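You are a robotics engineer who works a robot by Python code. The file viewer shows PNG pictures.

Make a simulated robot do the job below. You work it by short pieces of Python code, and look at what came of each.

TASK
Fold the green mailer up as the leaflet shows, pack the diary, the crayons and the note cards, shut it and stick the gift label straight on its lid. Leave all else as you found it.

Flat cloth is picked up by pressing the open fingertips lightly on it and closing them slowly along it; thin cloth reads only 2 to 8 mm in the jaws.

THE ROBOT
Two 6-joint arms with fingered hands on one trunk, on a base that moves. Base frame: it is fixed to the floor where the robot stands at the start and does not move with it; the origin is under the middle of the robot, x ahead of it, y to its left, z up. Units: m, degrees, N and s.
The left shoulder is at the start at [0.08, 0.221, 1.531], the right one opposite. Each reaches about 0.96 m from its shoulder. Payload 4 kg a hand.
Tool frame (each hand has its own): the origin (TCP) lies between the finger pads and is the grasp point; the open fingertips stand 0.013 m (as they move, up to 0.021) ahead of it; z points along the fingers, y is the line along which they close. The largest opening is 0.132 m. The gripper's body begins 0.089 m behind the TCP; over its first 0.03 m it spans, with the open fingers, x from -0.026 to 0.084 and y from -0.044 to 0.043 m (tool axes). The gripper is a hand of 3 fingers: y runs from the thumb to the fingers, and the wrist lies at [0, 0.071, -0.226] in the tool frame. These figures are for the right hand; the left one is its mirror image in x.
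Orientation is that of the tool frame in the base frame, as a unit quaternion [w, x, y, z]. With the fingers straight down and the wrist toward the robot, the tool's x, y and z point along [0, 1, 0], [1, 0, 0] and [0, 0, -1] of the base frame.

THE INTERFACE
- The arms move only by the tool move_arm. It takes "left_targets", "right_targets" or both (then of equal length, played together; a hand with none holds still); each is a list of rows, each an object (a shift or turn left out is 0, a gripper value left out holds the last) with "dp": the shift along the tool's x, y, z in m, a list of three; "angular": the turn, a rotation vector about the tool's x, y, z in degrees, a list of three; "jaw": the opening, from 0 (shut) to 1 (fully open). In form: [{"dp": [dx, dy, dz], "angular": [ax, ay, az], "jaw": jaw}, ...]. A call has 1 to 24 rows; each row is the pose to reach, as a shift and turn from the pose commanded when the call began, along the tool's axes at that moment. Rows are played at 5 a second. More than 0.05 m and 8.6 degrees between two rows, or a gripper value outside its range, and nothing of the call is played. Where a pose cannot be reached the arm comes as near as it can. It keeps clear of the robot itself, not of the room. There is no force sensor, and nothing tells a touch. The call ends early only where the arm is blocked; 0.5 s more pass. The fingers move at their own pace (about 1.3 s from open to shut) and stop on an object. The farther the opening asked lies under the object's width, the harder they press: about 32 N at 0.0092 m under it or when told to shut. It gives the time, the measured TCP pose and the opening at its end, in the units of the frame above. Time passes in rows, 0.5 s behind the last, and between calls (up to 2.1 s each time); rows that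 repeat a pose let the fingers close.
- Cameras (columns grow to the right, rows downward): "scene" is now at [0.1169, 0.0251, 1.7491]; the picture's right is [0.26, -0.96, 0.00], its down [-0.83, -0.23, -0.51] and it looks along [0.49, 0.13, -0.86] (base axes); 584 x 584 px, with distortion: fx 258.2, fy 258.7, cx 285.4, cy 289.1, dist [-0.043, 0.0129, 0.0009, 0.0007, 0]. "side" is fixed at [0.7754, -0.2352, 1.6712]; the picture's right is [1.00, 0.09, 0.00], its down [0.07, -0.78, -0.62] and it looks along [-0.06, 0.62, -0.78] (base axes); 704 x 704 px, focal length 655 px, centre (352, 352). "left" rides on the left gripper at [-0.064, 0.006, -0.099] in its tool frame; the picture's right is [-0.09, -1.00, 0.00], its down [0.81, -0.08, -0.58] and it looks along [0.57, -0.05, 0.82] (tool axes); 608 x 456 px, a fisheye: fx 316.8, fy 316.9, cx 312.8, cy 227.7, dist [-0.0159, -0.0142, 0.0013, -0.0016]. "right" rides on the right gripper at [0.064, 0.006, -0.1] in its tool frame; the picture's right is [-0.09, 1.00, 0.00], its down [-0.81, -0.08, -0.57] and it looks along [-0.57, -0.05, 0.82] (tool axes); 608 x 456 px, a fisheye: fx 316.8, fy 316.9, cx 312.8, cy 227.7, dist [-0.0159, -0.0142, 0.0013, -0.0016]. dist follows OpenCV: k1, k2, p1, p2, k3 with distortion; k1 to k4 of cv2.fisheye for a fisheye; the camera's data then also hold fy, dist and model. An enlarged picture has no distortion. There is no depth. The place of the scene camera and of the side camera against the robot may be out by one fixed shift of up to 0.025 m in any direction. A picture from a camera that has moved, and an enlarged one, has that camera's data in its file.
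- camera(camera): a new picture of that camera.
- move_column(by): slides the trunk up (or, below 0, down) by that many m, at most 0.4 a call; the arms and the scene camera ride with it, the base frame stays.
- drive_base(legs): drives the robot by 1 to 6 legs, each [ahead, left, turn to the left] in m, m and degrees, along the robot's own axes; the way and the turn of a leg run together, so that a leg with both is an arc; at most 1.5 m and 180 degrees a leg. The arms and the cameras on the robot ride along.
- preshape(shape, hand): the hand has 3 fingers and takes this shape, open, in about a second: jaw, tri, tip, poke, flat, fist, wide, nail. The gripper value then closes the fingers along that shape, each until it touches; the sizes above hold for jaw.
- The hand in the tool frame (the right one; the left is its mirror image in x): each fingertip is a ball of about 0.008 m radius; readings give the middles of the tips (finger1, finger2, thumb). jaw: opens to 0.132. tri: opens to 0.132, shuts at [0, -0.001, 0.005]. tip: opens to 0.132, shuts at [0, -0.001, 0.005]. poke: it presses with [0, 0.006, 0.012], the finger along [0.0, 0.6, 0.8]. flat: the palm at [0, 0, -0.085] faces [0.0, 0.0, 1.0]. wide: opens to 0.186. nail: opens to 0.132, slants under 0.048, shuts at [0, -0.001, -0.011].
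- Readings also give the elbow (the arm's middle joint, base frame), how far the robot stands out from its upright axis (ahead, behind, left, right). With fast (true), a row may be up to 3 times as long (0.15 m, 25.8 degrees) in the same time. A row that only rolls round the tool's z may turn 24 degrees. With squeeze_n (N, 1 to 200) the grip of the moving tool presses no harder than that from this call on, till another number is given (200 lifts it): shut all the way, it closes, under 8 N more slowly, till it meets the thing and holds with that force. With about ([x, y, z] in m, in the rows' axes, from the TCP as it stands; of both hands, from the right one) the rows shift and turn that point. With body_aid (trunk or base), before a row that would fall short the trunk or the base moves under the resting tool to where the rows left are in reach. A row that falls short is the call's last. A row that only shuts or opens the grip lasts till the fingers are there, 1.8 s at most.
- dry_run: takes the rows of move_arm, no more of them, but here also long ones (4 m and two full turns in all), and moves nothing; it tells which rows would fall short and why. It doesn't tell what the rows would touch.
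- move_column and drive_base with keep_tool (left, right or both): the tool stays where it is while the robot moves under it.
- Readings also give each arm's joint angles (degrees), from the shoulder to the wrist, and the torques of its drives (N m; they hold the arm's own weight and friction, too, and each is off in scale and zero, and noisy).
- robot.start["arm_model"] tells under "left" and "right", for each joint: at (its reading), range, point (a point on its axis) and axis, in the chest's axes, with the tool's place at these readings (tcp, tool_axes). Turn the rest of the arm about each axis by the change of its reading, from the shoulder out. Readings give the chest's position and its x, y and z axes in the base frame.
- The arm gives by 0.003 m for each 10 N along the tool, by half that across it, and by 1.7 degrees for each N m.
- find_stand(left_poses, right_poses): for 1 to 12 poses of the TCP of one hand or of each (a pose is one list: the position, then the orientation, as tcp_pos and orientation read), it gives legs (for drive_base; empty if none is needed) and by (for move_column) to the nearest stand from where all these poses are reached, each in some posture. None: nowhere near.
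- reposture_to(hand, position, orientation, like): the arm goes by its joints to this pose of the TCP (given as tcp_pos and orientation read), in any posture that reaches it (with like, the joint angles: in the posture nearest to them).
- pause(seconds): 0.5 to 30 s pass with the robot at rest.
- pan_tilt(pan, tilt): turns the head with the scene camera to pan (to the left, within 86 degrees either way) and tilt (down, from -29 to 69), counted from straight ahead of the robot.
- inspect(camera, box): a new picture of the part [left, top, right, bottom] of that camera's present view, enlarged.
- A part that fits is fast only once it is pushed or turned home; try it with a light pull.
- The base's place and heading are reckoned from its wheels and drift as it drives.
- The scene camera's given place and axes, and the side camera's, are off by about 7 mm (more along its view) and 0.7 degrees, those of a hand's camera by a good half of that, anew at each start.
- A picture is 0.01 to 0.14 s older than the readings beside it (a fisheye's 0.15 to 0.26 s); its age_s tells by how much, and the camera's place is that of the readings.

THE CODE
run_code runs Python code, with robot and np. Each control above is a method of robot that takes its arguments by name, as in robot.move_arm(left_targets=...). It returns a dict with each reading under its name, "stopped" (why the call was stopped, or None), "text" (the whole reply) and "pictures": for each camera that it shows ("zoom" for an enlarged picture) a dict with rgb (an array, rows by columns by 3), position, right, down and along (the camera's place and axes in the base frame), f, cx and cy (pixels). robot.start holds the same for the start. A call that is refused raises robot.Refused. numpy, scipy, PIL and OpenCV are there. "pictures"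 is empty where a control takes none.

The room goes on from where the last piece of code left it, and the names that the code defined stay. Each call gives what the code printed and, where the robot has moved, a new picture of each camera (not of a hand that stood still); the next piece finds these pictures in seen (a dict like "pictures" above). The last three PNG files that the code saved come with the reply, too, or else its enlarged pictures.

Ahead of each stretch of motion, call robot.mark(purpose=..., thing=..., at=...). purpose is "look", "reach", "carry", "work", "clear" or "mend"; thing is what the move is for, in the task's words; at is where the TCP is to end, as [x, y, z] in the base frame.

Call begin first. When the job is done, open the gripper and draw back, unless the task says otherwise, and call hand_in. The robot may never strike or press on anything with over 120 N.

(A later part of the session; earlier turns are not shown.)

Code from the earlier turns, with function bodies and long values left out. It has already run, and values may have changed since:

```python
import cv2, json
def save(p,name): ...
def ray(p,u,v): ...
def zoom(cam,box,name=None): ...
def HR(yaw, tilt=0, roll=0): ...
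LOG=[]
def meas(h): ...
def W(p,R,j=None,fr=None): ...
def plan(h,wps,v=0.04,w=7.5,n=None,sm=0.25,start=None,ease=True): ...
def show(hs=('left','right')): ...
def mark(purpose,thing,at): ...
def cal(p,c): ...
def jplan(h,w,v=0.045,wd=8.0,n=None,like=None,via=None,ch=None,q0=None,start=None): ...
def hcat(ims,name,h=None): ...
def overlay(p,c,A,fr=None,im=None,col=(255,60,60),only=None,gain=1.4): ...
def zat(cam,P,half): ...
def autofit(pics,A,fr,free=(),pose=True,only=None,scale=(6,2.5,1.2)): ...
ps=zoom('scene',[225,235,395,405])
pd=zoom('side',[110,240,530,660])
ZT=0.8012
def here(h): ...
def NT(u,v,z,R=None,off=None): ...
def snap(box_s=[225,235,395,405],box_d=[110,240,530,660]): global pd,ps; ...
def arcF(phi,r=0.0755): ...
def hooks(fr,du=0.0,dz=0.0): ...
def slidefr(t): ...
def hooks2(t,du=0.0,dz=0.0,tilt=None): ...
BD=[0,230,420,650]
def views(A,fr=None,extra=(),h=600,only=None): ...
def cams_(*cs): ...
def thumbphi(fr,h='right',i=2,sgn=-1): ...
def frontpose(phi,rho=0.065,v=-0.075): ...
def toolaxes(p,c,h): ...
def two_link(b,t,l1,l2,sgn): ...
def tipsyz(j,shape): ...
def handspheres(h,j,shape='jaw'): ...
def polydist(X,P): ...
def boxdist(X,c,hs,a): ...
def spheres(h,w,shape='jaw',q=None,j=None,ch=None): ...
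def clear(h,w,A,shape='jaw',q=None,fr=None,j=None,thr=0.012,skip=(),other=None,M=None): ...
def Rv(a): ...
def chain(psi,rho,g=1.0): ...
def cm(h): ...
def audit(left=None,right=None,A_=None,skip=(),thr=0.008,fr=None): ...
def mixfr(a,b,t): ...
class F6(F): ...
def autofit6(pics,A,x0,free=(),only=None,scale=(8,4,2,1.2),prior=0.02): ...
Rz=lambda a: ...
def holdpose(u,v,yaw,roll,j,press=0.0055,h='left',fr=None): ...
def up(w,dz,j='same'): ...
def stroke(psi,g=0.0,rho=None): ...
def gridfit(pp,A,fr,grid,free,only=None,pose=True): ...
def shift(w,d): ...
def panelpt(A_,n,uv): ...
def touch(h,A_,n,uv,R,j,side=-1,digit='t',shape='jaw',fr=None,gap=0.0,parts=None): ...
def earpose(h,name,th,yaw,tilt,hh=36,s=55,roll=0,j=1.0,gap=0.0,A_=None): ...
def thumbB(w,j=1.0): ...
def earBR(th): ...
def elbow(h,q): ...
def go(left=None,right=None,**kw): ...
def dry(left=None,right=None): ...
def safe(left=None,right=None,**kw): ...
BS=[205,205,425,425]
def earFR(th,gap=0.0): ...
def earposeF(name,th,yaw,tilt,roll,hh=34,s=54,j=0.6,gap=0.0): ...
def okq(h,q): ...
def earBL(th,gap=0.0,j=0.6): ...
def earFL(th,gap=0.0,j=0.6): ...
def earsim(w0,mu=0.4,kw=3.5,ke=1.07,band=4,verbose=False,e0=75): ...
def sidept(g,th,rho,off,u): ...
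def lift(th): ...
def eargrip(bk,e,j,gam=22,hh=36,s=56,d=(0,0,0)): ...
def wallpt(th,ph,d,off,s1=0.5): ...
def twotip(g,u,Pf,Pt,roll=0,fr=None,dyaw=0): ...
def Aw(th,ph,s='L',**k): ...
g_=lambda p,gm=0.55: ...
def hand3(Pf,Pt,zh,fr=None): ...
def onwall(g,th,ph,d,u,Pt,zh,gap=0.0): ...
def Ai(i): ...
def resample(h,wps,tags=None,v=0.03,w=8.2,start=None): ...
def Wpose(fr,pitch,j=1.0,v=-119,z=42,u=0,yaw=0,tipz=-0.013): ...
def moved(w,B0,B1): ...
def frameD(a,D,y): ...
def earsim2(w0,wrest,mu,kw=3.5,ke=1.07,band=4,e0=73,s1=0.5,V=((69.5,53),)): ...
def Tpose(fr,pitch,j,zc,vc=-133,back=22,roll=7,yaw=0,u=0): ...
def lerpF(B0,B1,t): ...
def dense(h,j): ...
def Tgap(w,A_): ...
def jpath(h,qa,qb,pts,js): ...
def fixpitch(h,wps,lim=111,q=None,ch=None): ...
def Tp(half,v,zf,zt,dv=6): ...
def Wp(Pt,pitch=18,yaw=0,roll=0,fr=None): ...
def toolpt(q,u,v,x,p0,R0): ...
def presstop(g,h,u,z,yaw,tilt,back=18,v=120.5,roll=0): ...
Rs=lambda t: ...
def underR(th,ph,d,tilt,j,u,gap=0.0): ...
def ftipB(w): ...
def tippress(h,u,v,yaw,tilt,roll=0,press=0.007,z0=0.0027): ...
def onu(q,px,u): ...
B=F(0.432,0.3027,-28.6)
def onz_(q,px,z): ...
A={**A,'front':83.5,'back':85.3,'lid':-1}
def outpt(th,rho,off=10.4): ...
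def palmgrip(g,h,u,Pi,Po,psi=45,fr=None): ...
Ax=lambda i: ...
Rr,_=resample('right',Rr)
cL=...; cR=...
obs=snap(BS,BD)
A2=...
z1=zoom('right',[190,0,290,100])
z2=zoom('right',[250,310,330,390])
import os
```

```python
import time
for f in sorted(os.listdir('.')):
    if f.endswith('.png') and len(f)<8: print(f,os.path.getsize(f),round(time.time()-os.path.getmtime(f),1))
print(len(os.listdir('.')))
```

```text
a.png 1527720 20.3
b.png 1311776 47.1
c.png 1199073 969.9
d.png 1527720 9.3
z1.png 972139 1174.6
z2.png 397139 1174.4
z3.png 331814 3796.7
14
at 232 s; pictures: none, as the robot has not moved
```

View /workdir/runs/start0/d.png

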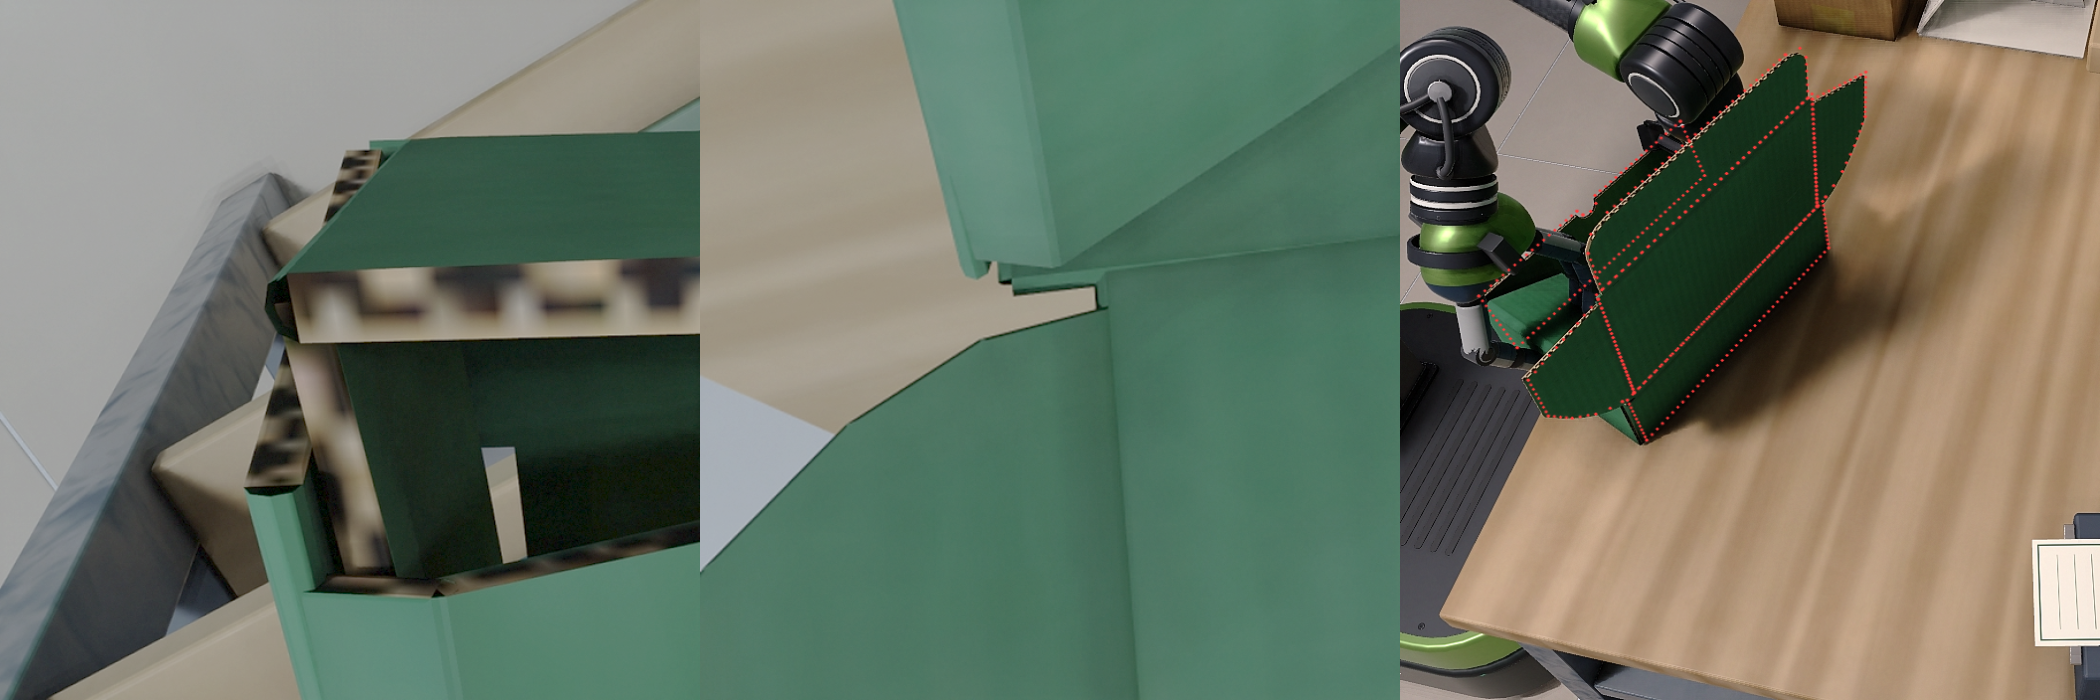

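```python
A.update(front=83.6,back=86.5,lid=-3,wingR=5,wingL=-2)
Rr=[twotip(-1,-20,wallpt(90,ph,d,9.4),(136.0,zt),roll=-15,dyaw=dy) for ph,d,zt,dy in[(130,52,51,5),(138,51,47,4),(146,50,43,3),(152,50,40,2)]]
Rr,_=resample('right',Rr)
if safe(right=Rr,A_=lambda i:Aw(90,min(152,130+8*i),'R')):
    mark('work','green mailer: right inner wall',Rr[-1][0])
    r=go(right=Rr); show(['left'])
    A.update(sideR=89,topR=75,innerR=75)
    cR=cams_('right')[0]; cL=cams_('left')[0]
    hcat([cv2.resize(i,None,fx=1.5,fy=1.5) for i in [overlay(cR[0],'right',A,gain=1.8),overlay(cL[0],'left',A,gain=1.5)]],'b.png')
    z1=zat('right',B.P(np.array([-84,-122,77])/1000),50); z2=zat('right',B.P(np.array([84,-122,77])/1000),40)
    hcat([g_(z1),g_(z2)],'a.png',h=700)
```

```text
right 4 rows; min margin 0 err 0.0 min elbow 87.0 max step 3.0 end [ -34.    2.   87.  -37. -115.  -38.]
  near (mm,row): {'r:ttip/earFR': (2, 0), 'r:ttip/sideR': (-1, 0), 'r:thumb/sideR': (5, 0), 'r:ftip/innerR': (-3, 0), 'r:wrist/other': (7, 3)}
  LIMIT right
at 232 s; pictures: none, as the robot has not moved
```

```python
Rr=[twotip(-1,-20,wallpt(90,ph,d,10.4),(136.0,zt),roll=ro,dyaw=dy) for ph,d,zt,ro,dy in[(130,52,48,-19,5),(138,50,43,-22,4),(146,48,39,-25,3),(152,47,36,-27,2)]]
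Rr,_=resample('right',Rr)
def cornerpics():
    global cR,cL
    cR=cams_('right')[0]; cL=cams_('left')[0]
    hcat([cv2.resize(i,None,fx=1.5,fy=1.5) for i in [overlay(cR[0],'right',A,gain=1.8),overlay(cL[0],'left',A,gain=1.5)]],'b.png')
    z1=zat('right',B.P(np.array([-84,-122,77])/1000),50); z2=zat('right',B.P(np.array([84,-122,77])/1000),40)
    hcat([g_(z1),g_(z2)],'a.png',h=700)
if safe(right=Rr,A_=lambda i:Aw(90,min(152,130+8*i),'R')):
    mark('work','green mailer: right inner wall',Rr[-1][0])
    r=go(right=Rr); show(['left'])
    A.update(sideR=89,topR=75,innerR=75); cornerpics()
```

```text
right 4 rows; min margin 6 err 0.0 min elbow 93.0 max step 5.0 end [ -37.   -5.   93.  -38. -105.  -25.]
  near (mm,row): {'r:ttip/earFR': (2, 0), 'r:ttip/sideR': (-1, 0), 'r:thumb/sideR': (6, 0), 'r:ftip/innerR': (-2, 0)}
right B [ -21.9 -114.8   48.7] err(mm,B) [-0.5 -2.7  5.3] ang 0.45 open 0.0305 q [ -38.   -6.   94.  -38. -106.  -25.] tq [-2.8  8.8  7.9  1.2  1.5 -0.4]
   tips B [[-31.4, -94.8, 41.5], [-10.3, -100.4, 53.4], [-20.4, -135.5, 44.5]]
left B [-0.9 17.6 12.7] err(mm,B) [0.9 2.4 5.5] ang 0.35 open 0.0 q [-18.  15.  66.  -7. -80. -95.] tq [ 0.5  6.5  2.  -0.   0.3  0.4]
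   tips B [[-12.7, 13.7, 11.8], [11.3, 12.2, 10.7], [-0.8, 16.2, 12.8]]
at 234 s; pictures: scene, right, side, b.png, a.png
```

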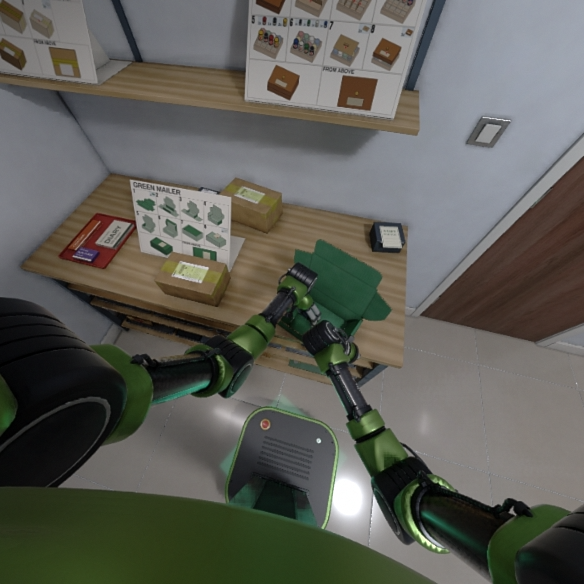

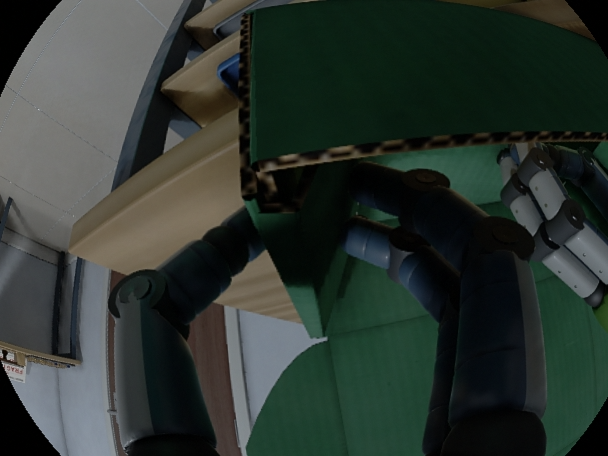

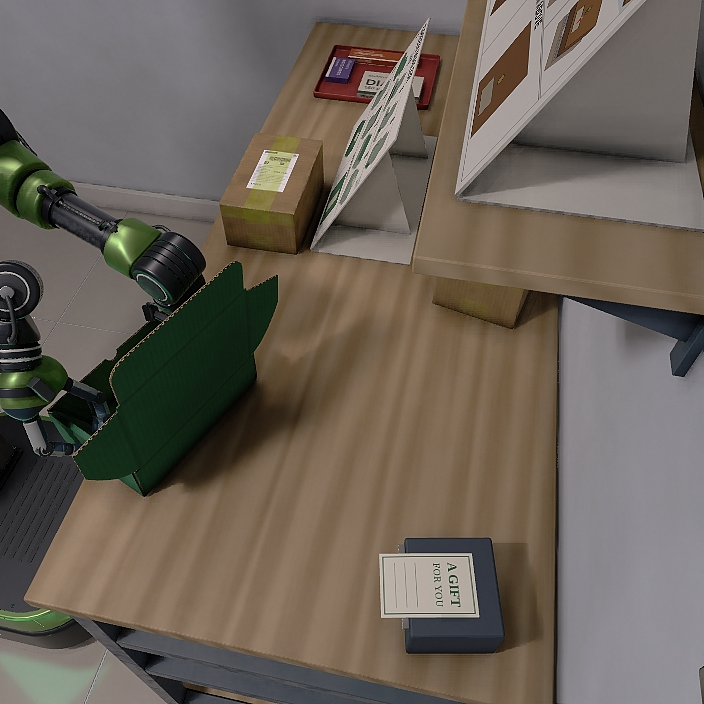

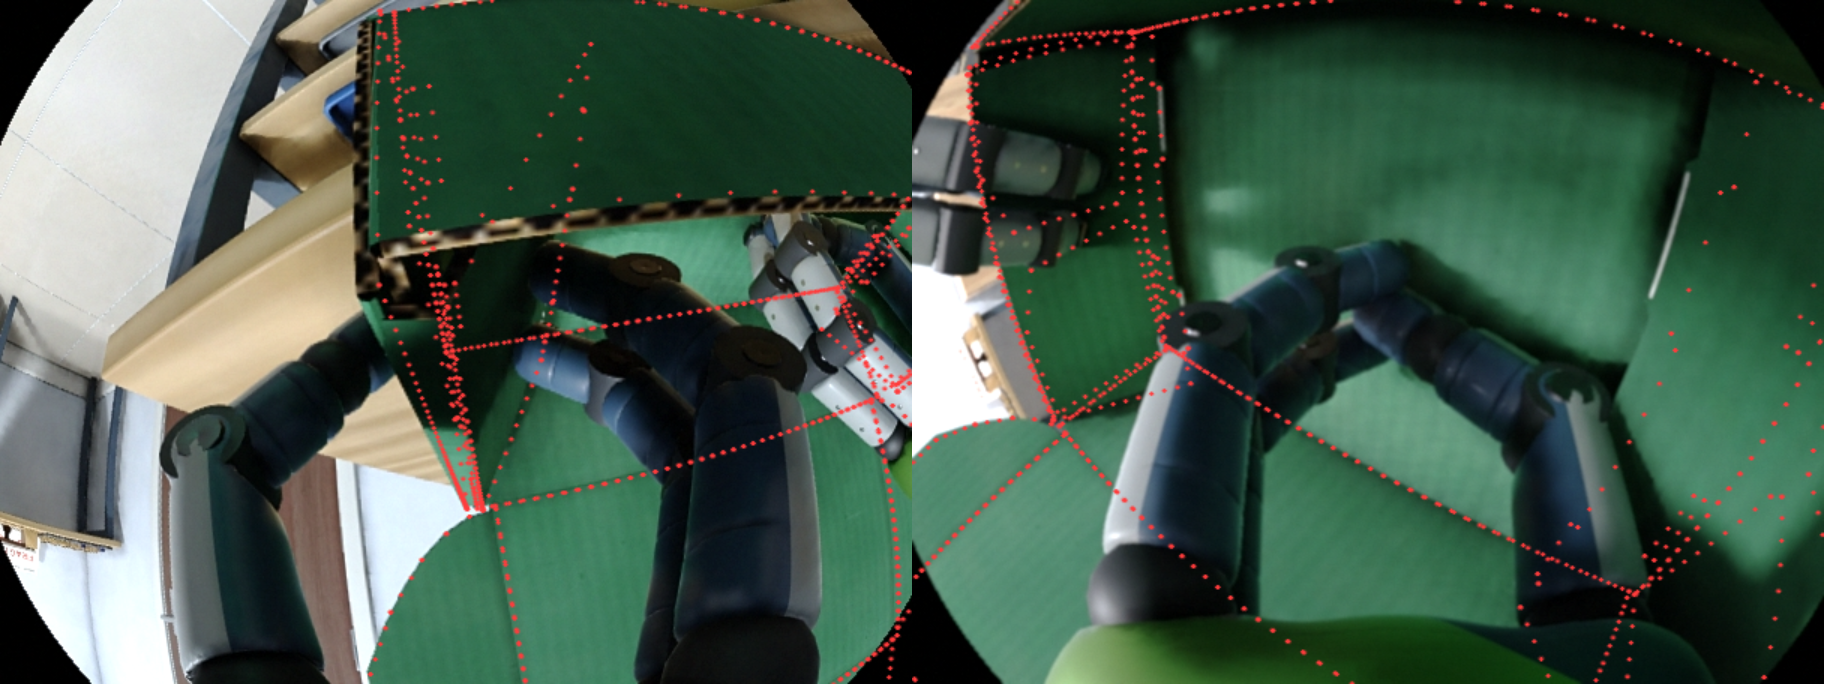

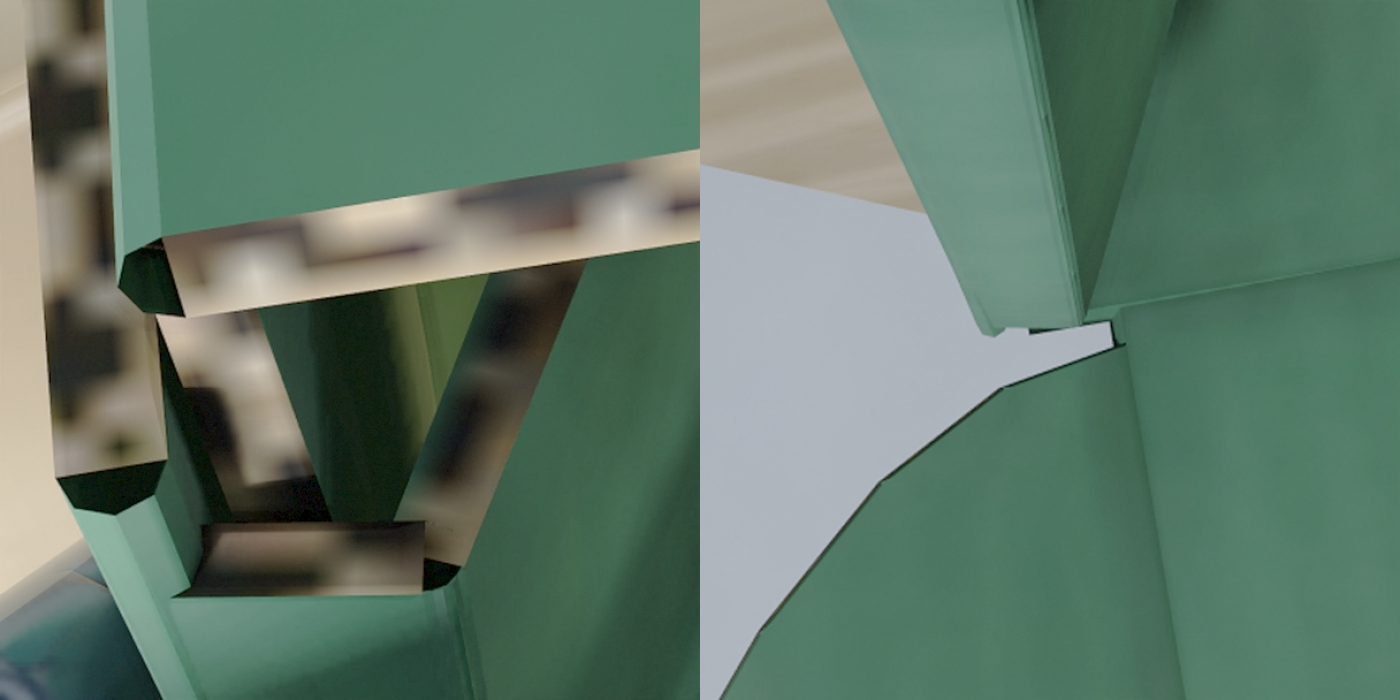

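```python
Rr=[twotip(-1,-20,wallpt(90,ph,d,of),(vt,zt),roll=-27,dyaw=dy) for ph,d,of,zt,vt,dy in[(160,47,10,33,136,1),(168,47,9.6,31,136,0),(175,47,9.4,29,136,0)]]
wl=twotip(-1,-20,(113.5,30),(132.5,29),roll=-27); wl[2]=0.0; Rr+=[wl,wl]
for w in Rr: print(ftipB(w),round(w[2],3))
if safe(right=Rr,A_=lambda i:Aw(90,min(180,160+8*i),'R')):
    mark('work','green mailer: right inner wall',Rr[-1][0])
    r=go(right=Rr); show(['left'])
    A.update(sideR=90,topR=90,innerR=90); cornerpics()
    z3=zat('left',B.P(np.array([-42,-118,3])/1000),50); save(z3,'z3.png'); hcat([g_(z3)],'c.png')
```

```text
[-20.  -93.8  37.2] 0.191
[ -20.  -100.1   33.5] 0.143
[ -20.  -105.7   31.1] 0.1
[ -20.  -114.4   30. ] 0.0
[ -20.  -114.4   30. ] 0.0
right 5 rows; min margin 7 err 0.0 min elbow 90.0 max step 2.0 end [ -38.   -4.   90.  -39. -108.  -23.]
  near (mm,row): {'r:ttip/earFR': (-2, 3), 'r:ttip/sideR': (-5, 3), 'r:thumb/sideR': (3, 3), 'r:ftip/innerR': (-5, 3), 'r:ftip/earFR': (-1, 3), 'r:ftip/earBR': (8, 3), 'r:thumb/earFR': (6, 3), 'r:ftip/sideR': (2, 3), 'r:ttip/innerR': (2, 3), 'r:fing/innerR': (4, 3)}
right B [ -21.9 -120.7   42.1] err(mm,B) [0.4 1.9 8.1] ang 0.58 open 0.0246 q [ -38.   -4.   91.  -39. -108.  -24.] tq [-1.6  1.6  3.1  1.8  0.1 -0.7]
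   tips B [[-30.8, -105.6, 35.1], [-10.3, -107.3, 46.7], [-21.5, -136.5, 40.6]]
left B [-0.9 17.6 12.7] err(mm,B) [0.8 2.4 5.5] ang 0.27 open 0.0 q [-18.  16.  66.  -7. -80. -94.] tq [ 1.5  5.7  1.7 -0.3  0.1  0.2]
   tips B [[-12.8, 13.6, 11.9], [11.2, 12.2, 10.7], [-0.9, 16.1, 12.8]]
at 236 s; pictures: scene, right, side, a.png, z3.png, c.png
```

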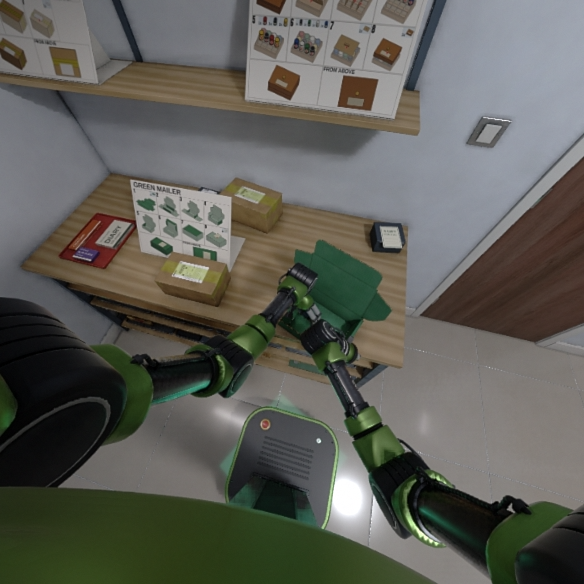

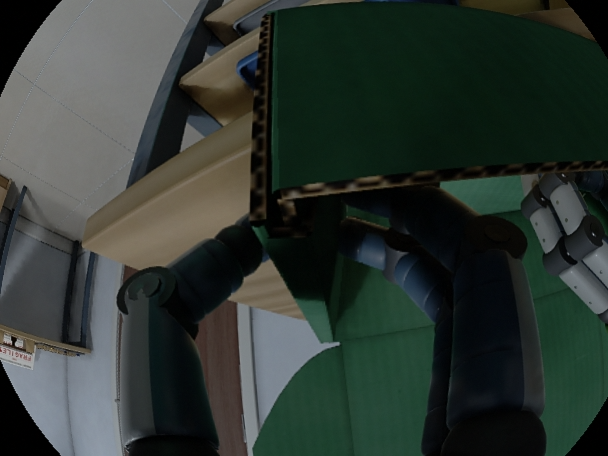

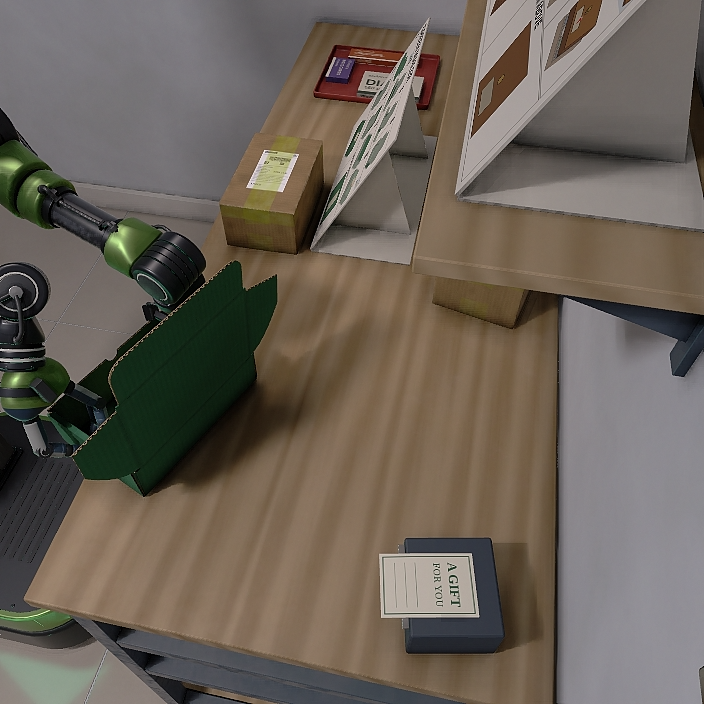

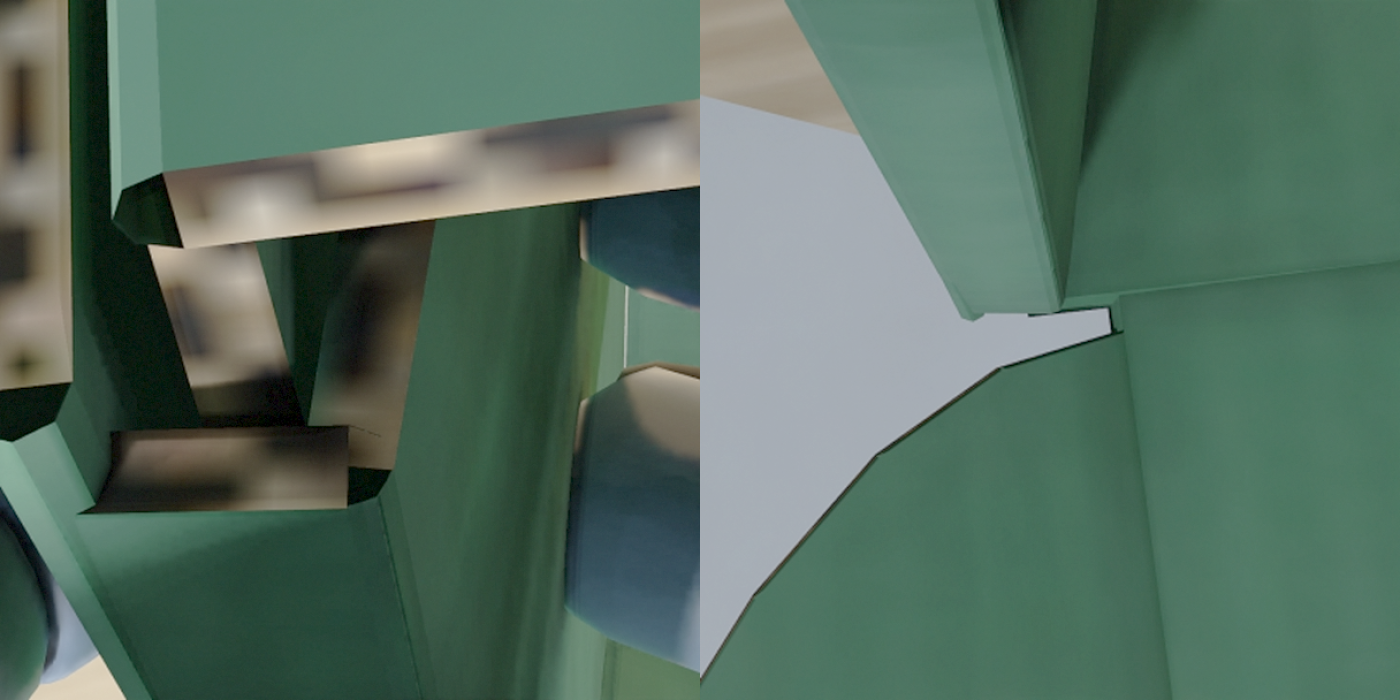

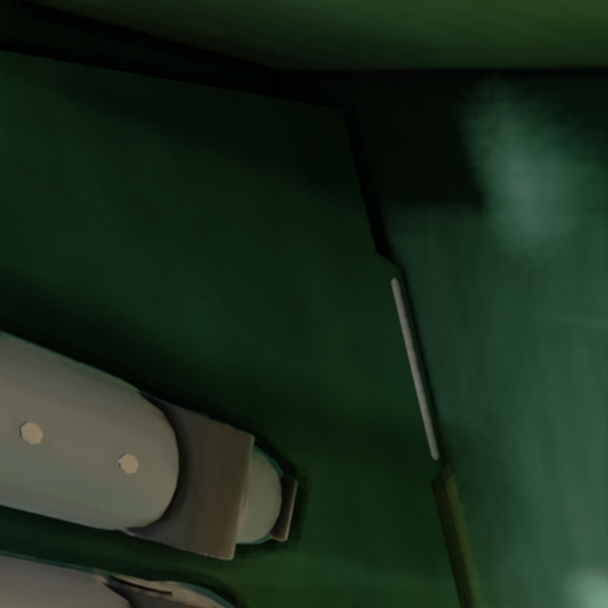

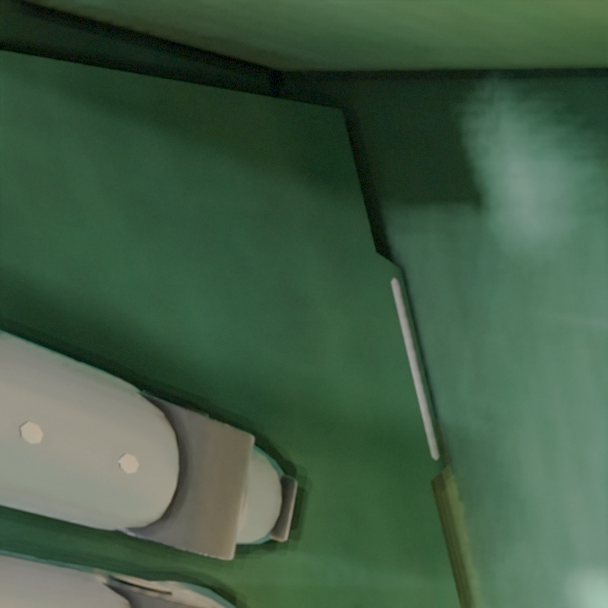

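```python
q=cal(z3,'left')
for nm_,uv,z in[('tab front',(401,268),2.8),('tab rear',(444,463),2.8),('wall front corner',(344,110),5.2),('base corner',(283,70),2.8),('base front crease',(600,70),2.8)]:
    o,d=ray(q,*uv); t=(ZT+z/1000-o[2])/d[2]; print(nm_,(B.inv(o+t*d)*1000).round(1))
print((B.inv(q['position'])*1000).round(1))
z4=zat('left',B.P(np.array([-45,-112,3])/1000),28); hcat([g_(z4,0.45)],'c.png',h=900)
```

```text
tab front [ -57.3 -103.4    2.8]
tab rear [ -29.8 -103.5    2.8]
wall front corner [ -75.8 -104.8    5.2]
base corner [ -80.4 -122.5    2.8]
base front crease [-80.3 -52.9   2.8]
[-65.9  71.4 107.9]
at 236 s; pictures: c.png
```

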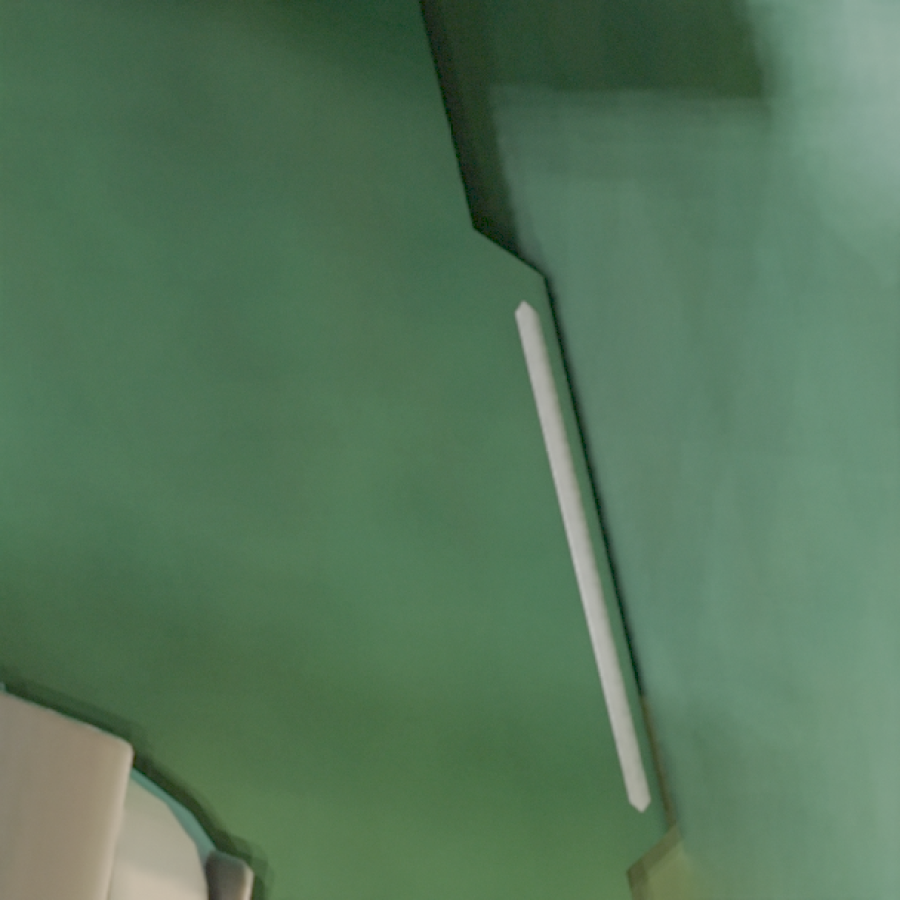

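```python
w=cm('right'); rows=[shift(w,[0,0,0.005]),shift(w,[0,0,0.009]),shift(w,[0,0,0.010])]
mark('work','green mailer: right inner wall',rows[-1][0])
r=go(right=rows); show(['left'])
def tabpic(P=(-45,-112,3),half=50,cam='left',name='c.png'):
    global z3
    z3=zat(cam,B.P(np.array(P)/1000),half); hcat([g_(z3,0.45)],name,h=608)
tabpic()
z1=zat('right',B.P(np.array([-84,-122,77])/1000),50); z2=zat('right',B.P(np.array([84,-122,77])/1000),40)
hcat([g_(z1),g_(z2)],'a.png',h=600)
```

```text
right B [ -21.8 -121.2   44.6] err(mm,B) [0.4 1.4 0.6] ang 0.52 open 0.0224 q [ -38.   -4.   92.  -39. -108.  -25.] tq [-0.8  7.4  9.6 -0.9 -0.4  0. ]
   tips B [[-30.8, -108.2, 37.0], [-10.4, -109.6, 49.0], [-21.7, -135.2, 42.2]]
left B [-0.9 17.9 12.7] err(mm,B) [0.8 2.7 5.5] ang 0.21 open 0.0 q [-18.  15.  66.  -7. -81. -95.] tq [ 1.   7.   2.1 -0.3  0.5  0.5]
   tips B [[-12.7, 13.9, 11.9], [11.1, 12.8, 11.7], [-0.8, 16.4, 12.8]]
at 237 s; pictures: scene, right, side, c.png, a.png
```

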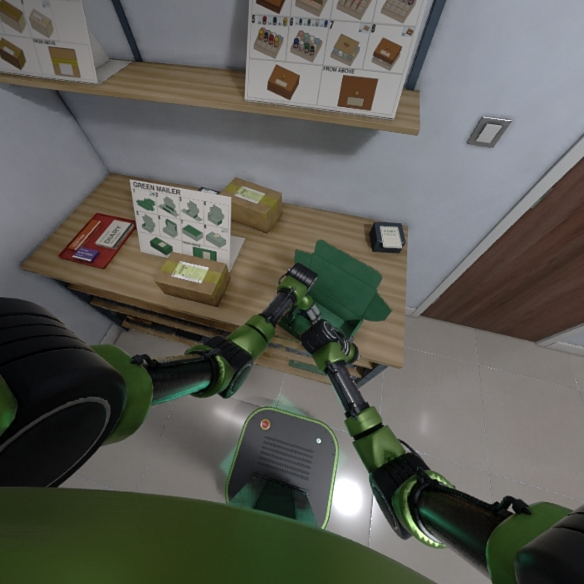

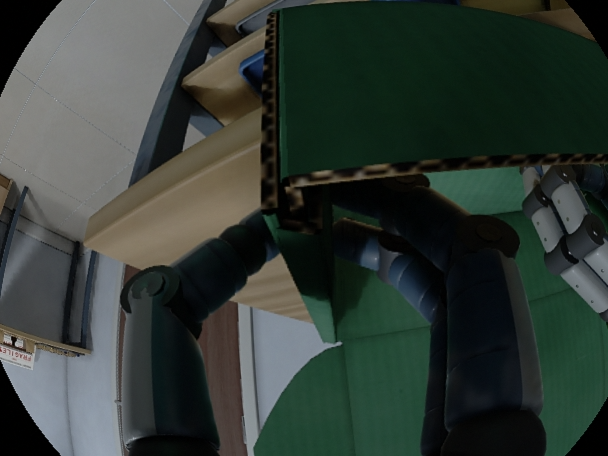

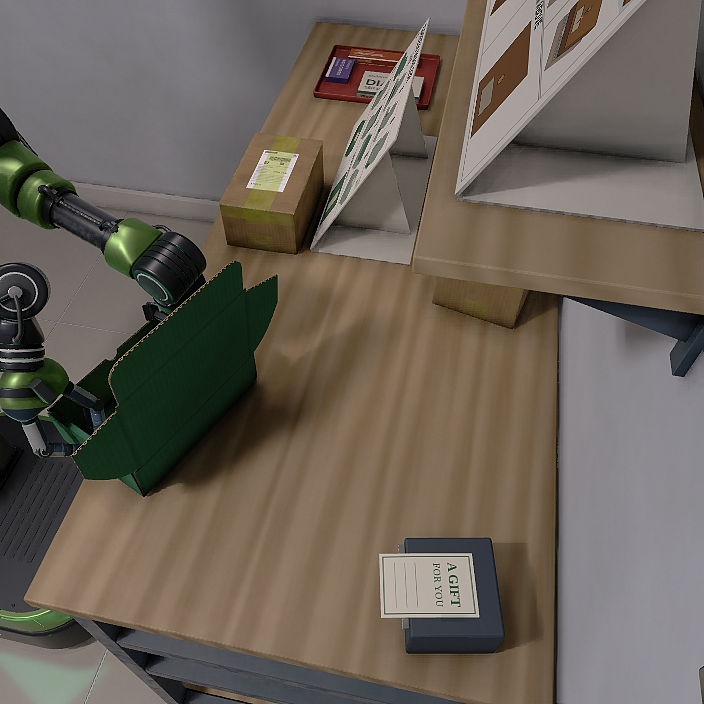

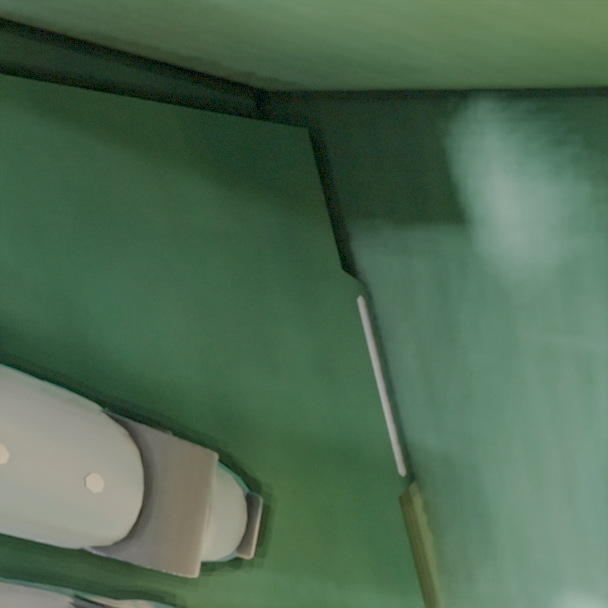

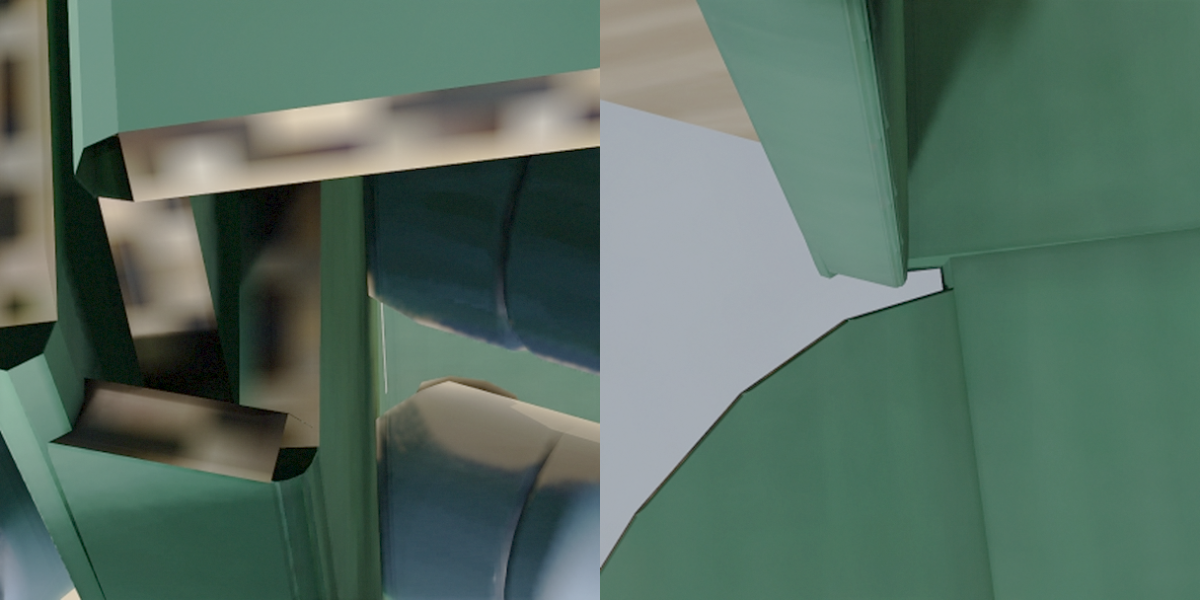

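```python
q=cal(z3,'left')
for nm_,uv,z in[('tab front',(367,287),2.9),('tab rear',(412,480),2.9),('wall front corner',(311,127),5.3),('base corner',(268,92),2.8)]: print(nm_,onz_(q,uv,z))
q=cal(z1,'right'); s=608/600
print(z1['rgb'].shape)
for nm_,uv,u in[('outer top outer',(-3,328),-82.5),('outer top inner',(55,320),-82.5),('strip under L',(88,378),-79.4),('strip under R',(290,412),-79.4),('strip top L',(52,442),-79.4),('strip top R',(275,480),-79.4),('inner top in',(318,447),-79.3),('inner lower in',(320,185),-79),('inner lower out',(241,195),-79)]:
    print(nm_,onu(q,(uv[0]*s,uv[1]*s),u))
for nm_,uv,z in[('front top outer',(120,133),76.3),('front top inner',(132,201),76.6)]: print(nm_,onz_(q,(uv[0]*s,uv[1]*s),z))
```

```text
tab front [ -57.4 -108.2    2.9]
tab rear [ -30.1 -108.     2.9]
wall front corner [ -76.3 -109.     5.3]
base corner [ -80.4 -122.6    2.8]
(608, 608, 3)
outer top outer [ -82.5 -129.8   75.6]
outer top inner [ -82.5 -128.3   75.5]
strip under L [ -79.4 -128.    75.6]
strip under R [ -79.4 -122.6   77.4]
strip top L [ -79.4 -129.    77.4]
strip top R [ -79.4 -123.2   79.3]
inner top in [ -79.3 -122.    78.4]
inner lower in [ -79.  -121.    69.9]
inner lower out [ -79.  -123.3   69.9]
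front top outer [ -90.8 -125.5   76.3]
front top inner [ -88.7 -125.5   76.6]
at 237 s; pictures: none, as the robot has not moved
```

```python
def pinchR(vt,z,roll=-27,u=-20,j=0.0):
    R=HR(90,0,roll); return W(np.array([u,-vt,z])/1000-R@np.array([0,0,0.0045]),R,j)
rows=plan('right',[pinchR(120,17)],v=0.008,n=4)
if safe(right=rows,A_=Aw(90,172,'R')):
    mark('work','green mailer: right inner wall',rows[-1][0])
    r=go(right=rows,squeeze_n=9)
    tabpic(name='b.png')
```

```text
right 4 rows; min margin 6 err 0.0 min elbow 85.0 max step 3.0 end [ -39.   -2.   85.  -40. -109.  -22.]
  near (mm,row): {'r:ttip/earFR': (-4, 2), 'r:thumb/earFR': (3, 3), 'r:ftip/earFR': (-1, 0), 'r:ttip/sideR': (-7, 2), 'r:thumb/sideR': (0, 3), 'r:ftip/sideR': (2, 0), 'r:ttip/innerR': (7, 0), 'r:fing/innerR': (-1, 3), 'r:ftip/innerR': (-9, 0), 'r:ftip/base': (0, 3), 'r:ftip/table': (3, 3), 'r:ttip/base': (6, 3)}
right B [ -23.2 -121.4   24.1] err(mm,B) [-1.2 -1.4  3.1] ang 0.51 open 0.0148 q [ -39.   -2.   85.  -40. -108.  -22.] tq [-2.   9.6  7.2  0.2  0.9 -0.1]
   tips B [[-32.6, -112.5, 16.1], [-11.3, -113.1, 28.1], [-21.2, -135.0, 21.0]]
at 238 s; pictures: scene, right, side, b.png
```

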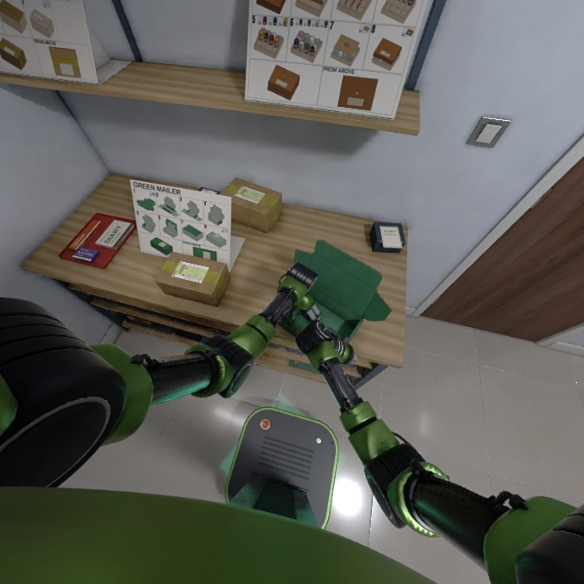

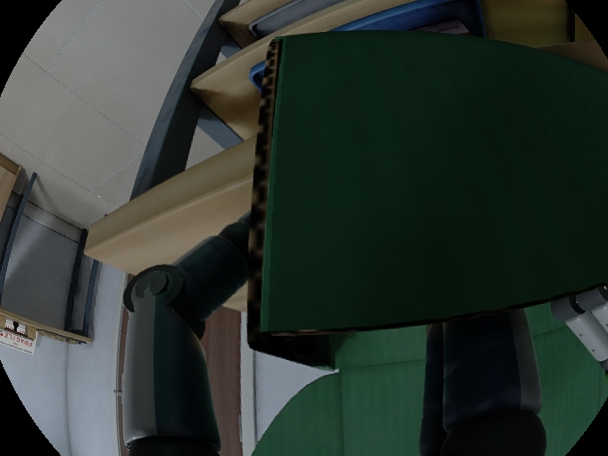

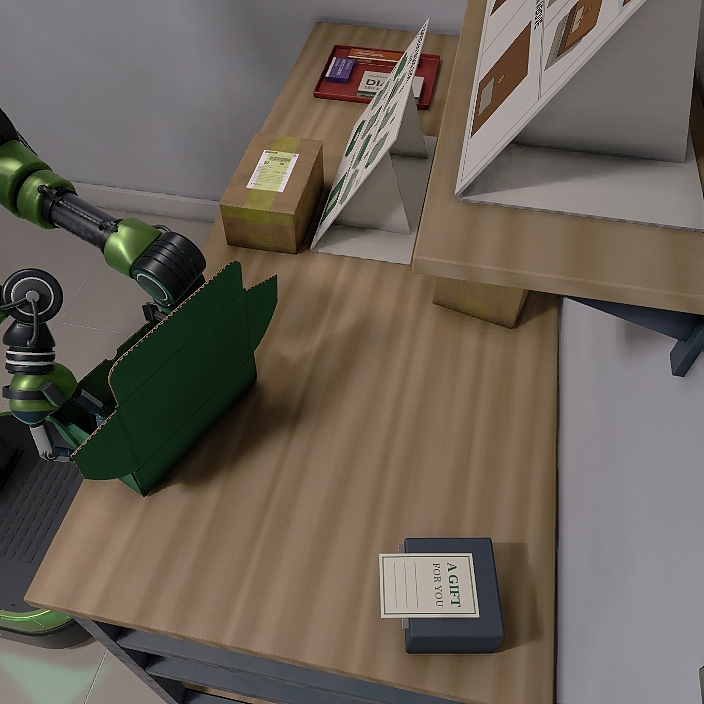

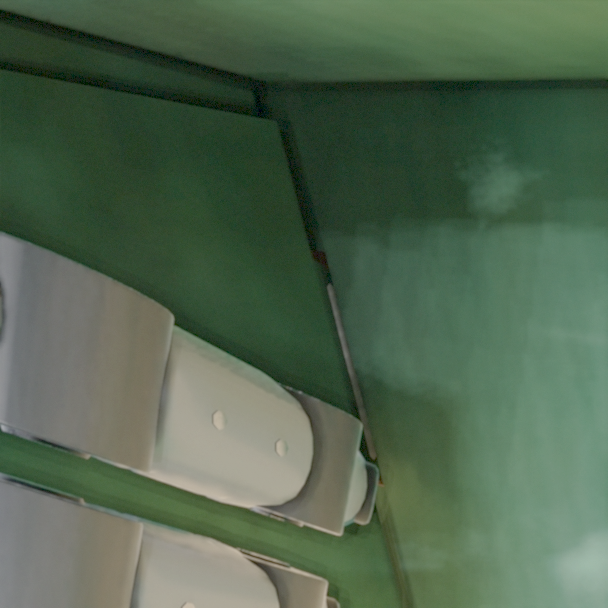

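```python
z4=zat('left',B.P(np.array([-58,-118,3])/1000),22); z5=zat('right',B.P(np.array([-82,-122,77])/1000),40)
hcat([g_(z4,0.45),g_(z5,0.5)],'c.png',h=900)
print(LOG[-1]['text'][:200])
```

```text
time_s: 238.2
left_tcp_pos: [0.4396, 0.3187, 0.8139]
left_orientation: [0.275, 0.928, -0.243, -0.071]
left_opening: 0.0
left_shape: jaw
left_fingertips: [[-0.0118, 0.003, 0.0029], [0.0117, 0.0026, 0.0
at 238 s; pictures: c.png
```

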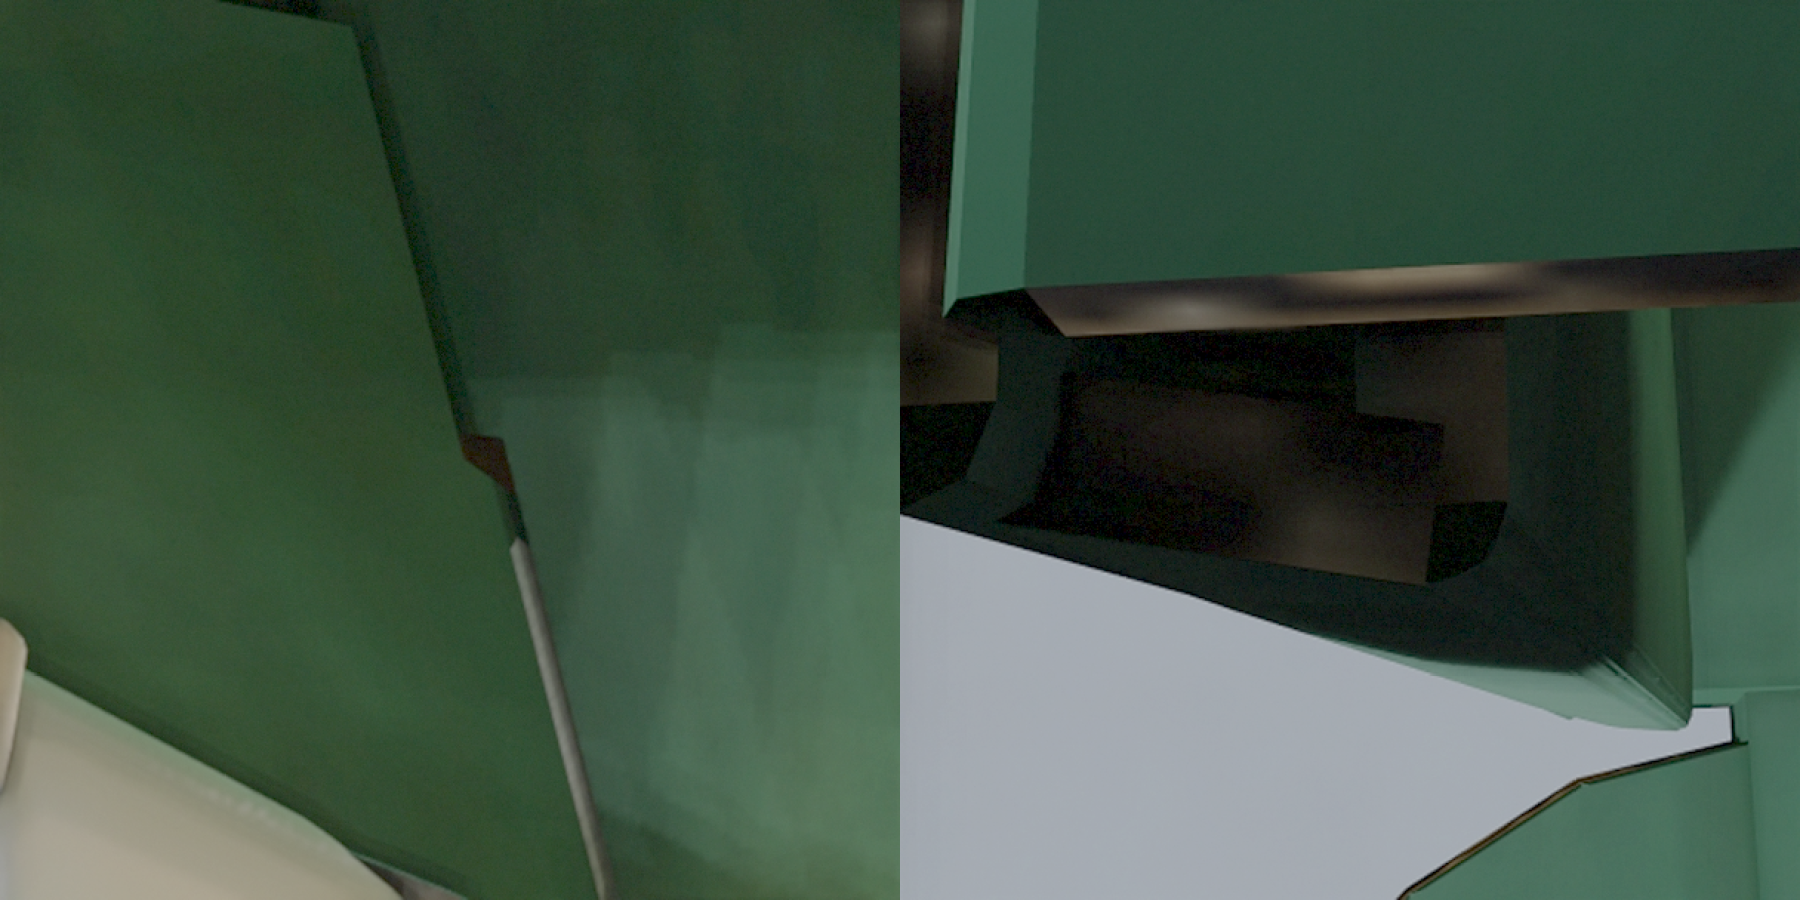

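```python
A.update(front=84,back=87,sideR=90,topR=80,innerR=100)
l0=cm('left')
l1=[l0[0]+B.R@np.array([0,-0.003,0.030]),l0[1],0.0]
Lpre=shift(palmgrip(1,'left',40,(82,98),(172,78)),[-0.02,0,0.02])
Lt=jplan('left',Lpre,like=[5,5,0,70,70,-78,33],start=l1,via=B.R@np.array([-0.02,-0.0,0.07]),wd=8.45)
Rl=[[l0[0]+B.R@np.array([0,-0.001,0.012]),l0[1],0.0]]+[l1]+Lt
print(len(Rl))
for w in Rl: print((B.inv(w[0])*1000).round(),round(w[2],2),end='; ')
Ax=lambda i:{**A,**({} if i<2 else dict(sideL=72,topL=50,innerL=65))}
print(audit(Rl,None,A_=Ax))
```

```text
25
[-2. 14. 19.] 0.0; [-2. 12. 37.] 0.0; [-0. 11. 41.] 0.01; [ 4.  9. 52.] 0.03; [10.  8. 66.] 0.06; [16.  8. 80.] 0.08; [22. 10. 94.] 0.11; [ 27.  14. 108.] 0.14; [ 32.  20. 121.] 0.17; [ 36.  27. 132.] 0.19; [ 40.  35. 142.] 0.22; [ 42.  44. 150.] 0.25; [ 44.  54. 156.] 0.27; [ 45.  64. 160.] 0.3; [ 46.  74. 162.] 0.33; [ 45.  84. 162.] 0.36; [ 44.  93. 160.] 0.38; [ 42. 102. 156.] 0.41; [ 39. 110. 151.] 0.44; [ 35. 116. 144.] 0.47; [ 31. 122. 136.] 0.5; [ 27. 126. 128.] 0.52; [ 22. 128. 120.] 0.55; [ 18. 129. 113.] 0.58; [ 16. 129. 111.] 0.58; left 25 rows; min margin 19 err 0.0 min elbow 68.0 max step 7.0 end [  8.  -0.  88.  67. -84.  41.]
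  near (mm,row): {'l:ttip/base': (-1, 0), 'l:thumb/base': (5, 0), 'l:thumb/innerL': (-12, 2), 'l:ttip/table': (2, 0), 'l:thumb/table': (8, 0)}
True
at 238 s; pictures: none, as the robot has not moved
```

```python
Rl=[[l0[0]+B.R@np.array([0,-0.002,0.022]),l0[1],0.0]]+Lt
if len(Rl)<=24 and dry(Rl,None) and audit(Rl,None,A_=Ax):
    mark('reach','green mailer: left side wall',Rl[-1][0])
    r=go(left=Rl,squeeze_n=200); show(['right'])
    A.update(sideL=72,topL=50,innerL=65)
    obs=snap(BS,BD); cR=cams_('right')[0]; cL=cams_('left')[0]
    hcat([overlay(ps,'scene',A),overlay(pd,'side',A)],'a.png',h=900)
    hcat([cv2.resize(overlay(cL[0],'left',A,gain=1.5),None,fx=2,fy=2)],'b.png')
```

```text
left 24 rows; min margin 19 err 0.0 min elbow 70.0 max step 7.0 end [  8.  -0.  88.  67. -84.  41.]
  near (mm,row): {'l:thumb/innerL': (-5, 2)}
left B [ 16.4 129.5 108.6] err(mm,B) [ 0.   0.3 -2.7] ang 0.24 open 0.0773 q [  8.  -1.  88.  67. -84.  40.] tq [ 1.6  7.4  9.   0.9 -0.2  0. ]
   tips B [[28.8, 175.1, 103.7], [11.6, 171.8, 87.7], [19.7, 83.3, 115.7]]
right B [ -21.8 -118.7   23.6] err(mm,B) [0.2 1.3 2.6] ang 0.49 open 0.0119 q [ -39.   -2.   85.  -40. -108.  -22.] tq [-0.9  7.   6.7 -0.   0.  -0.2]
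   tips B [[-31.3, -109.8, 15.6], [-9.9, -110.0, 26.5], [-19.8, -132.3, 20.5]]
at 244 s; pictures: scene, left, side, a.png, b.png
```

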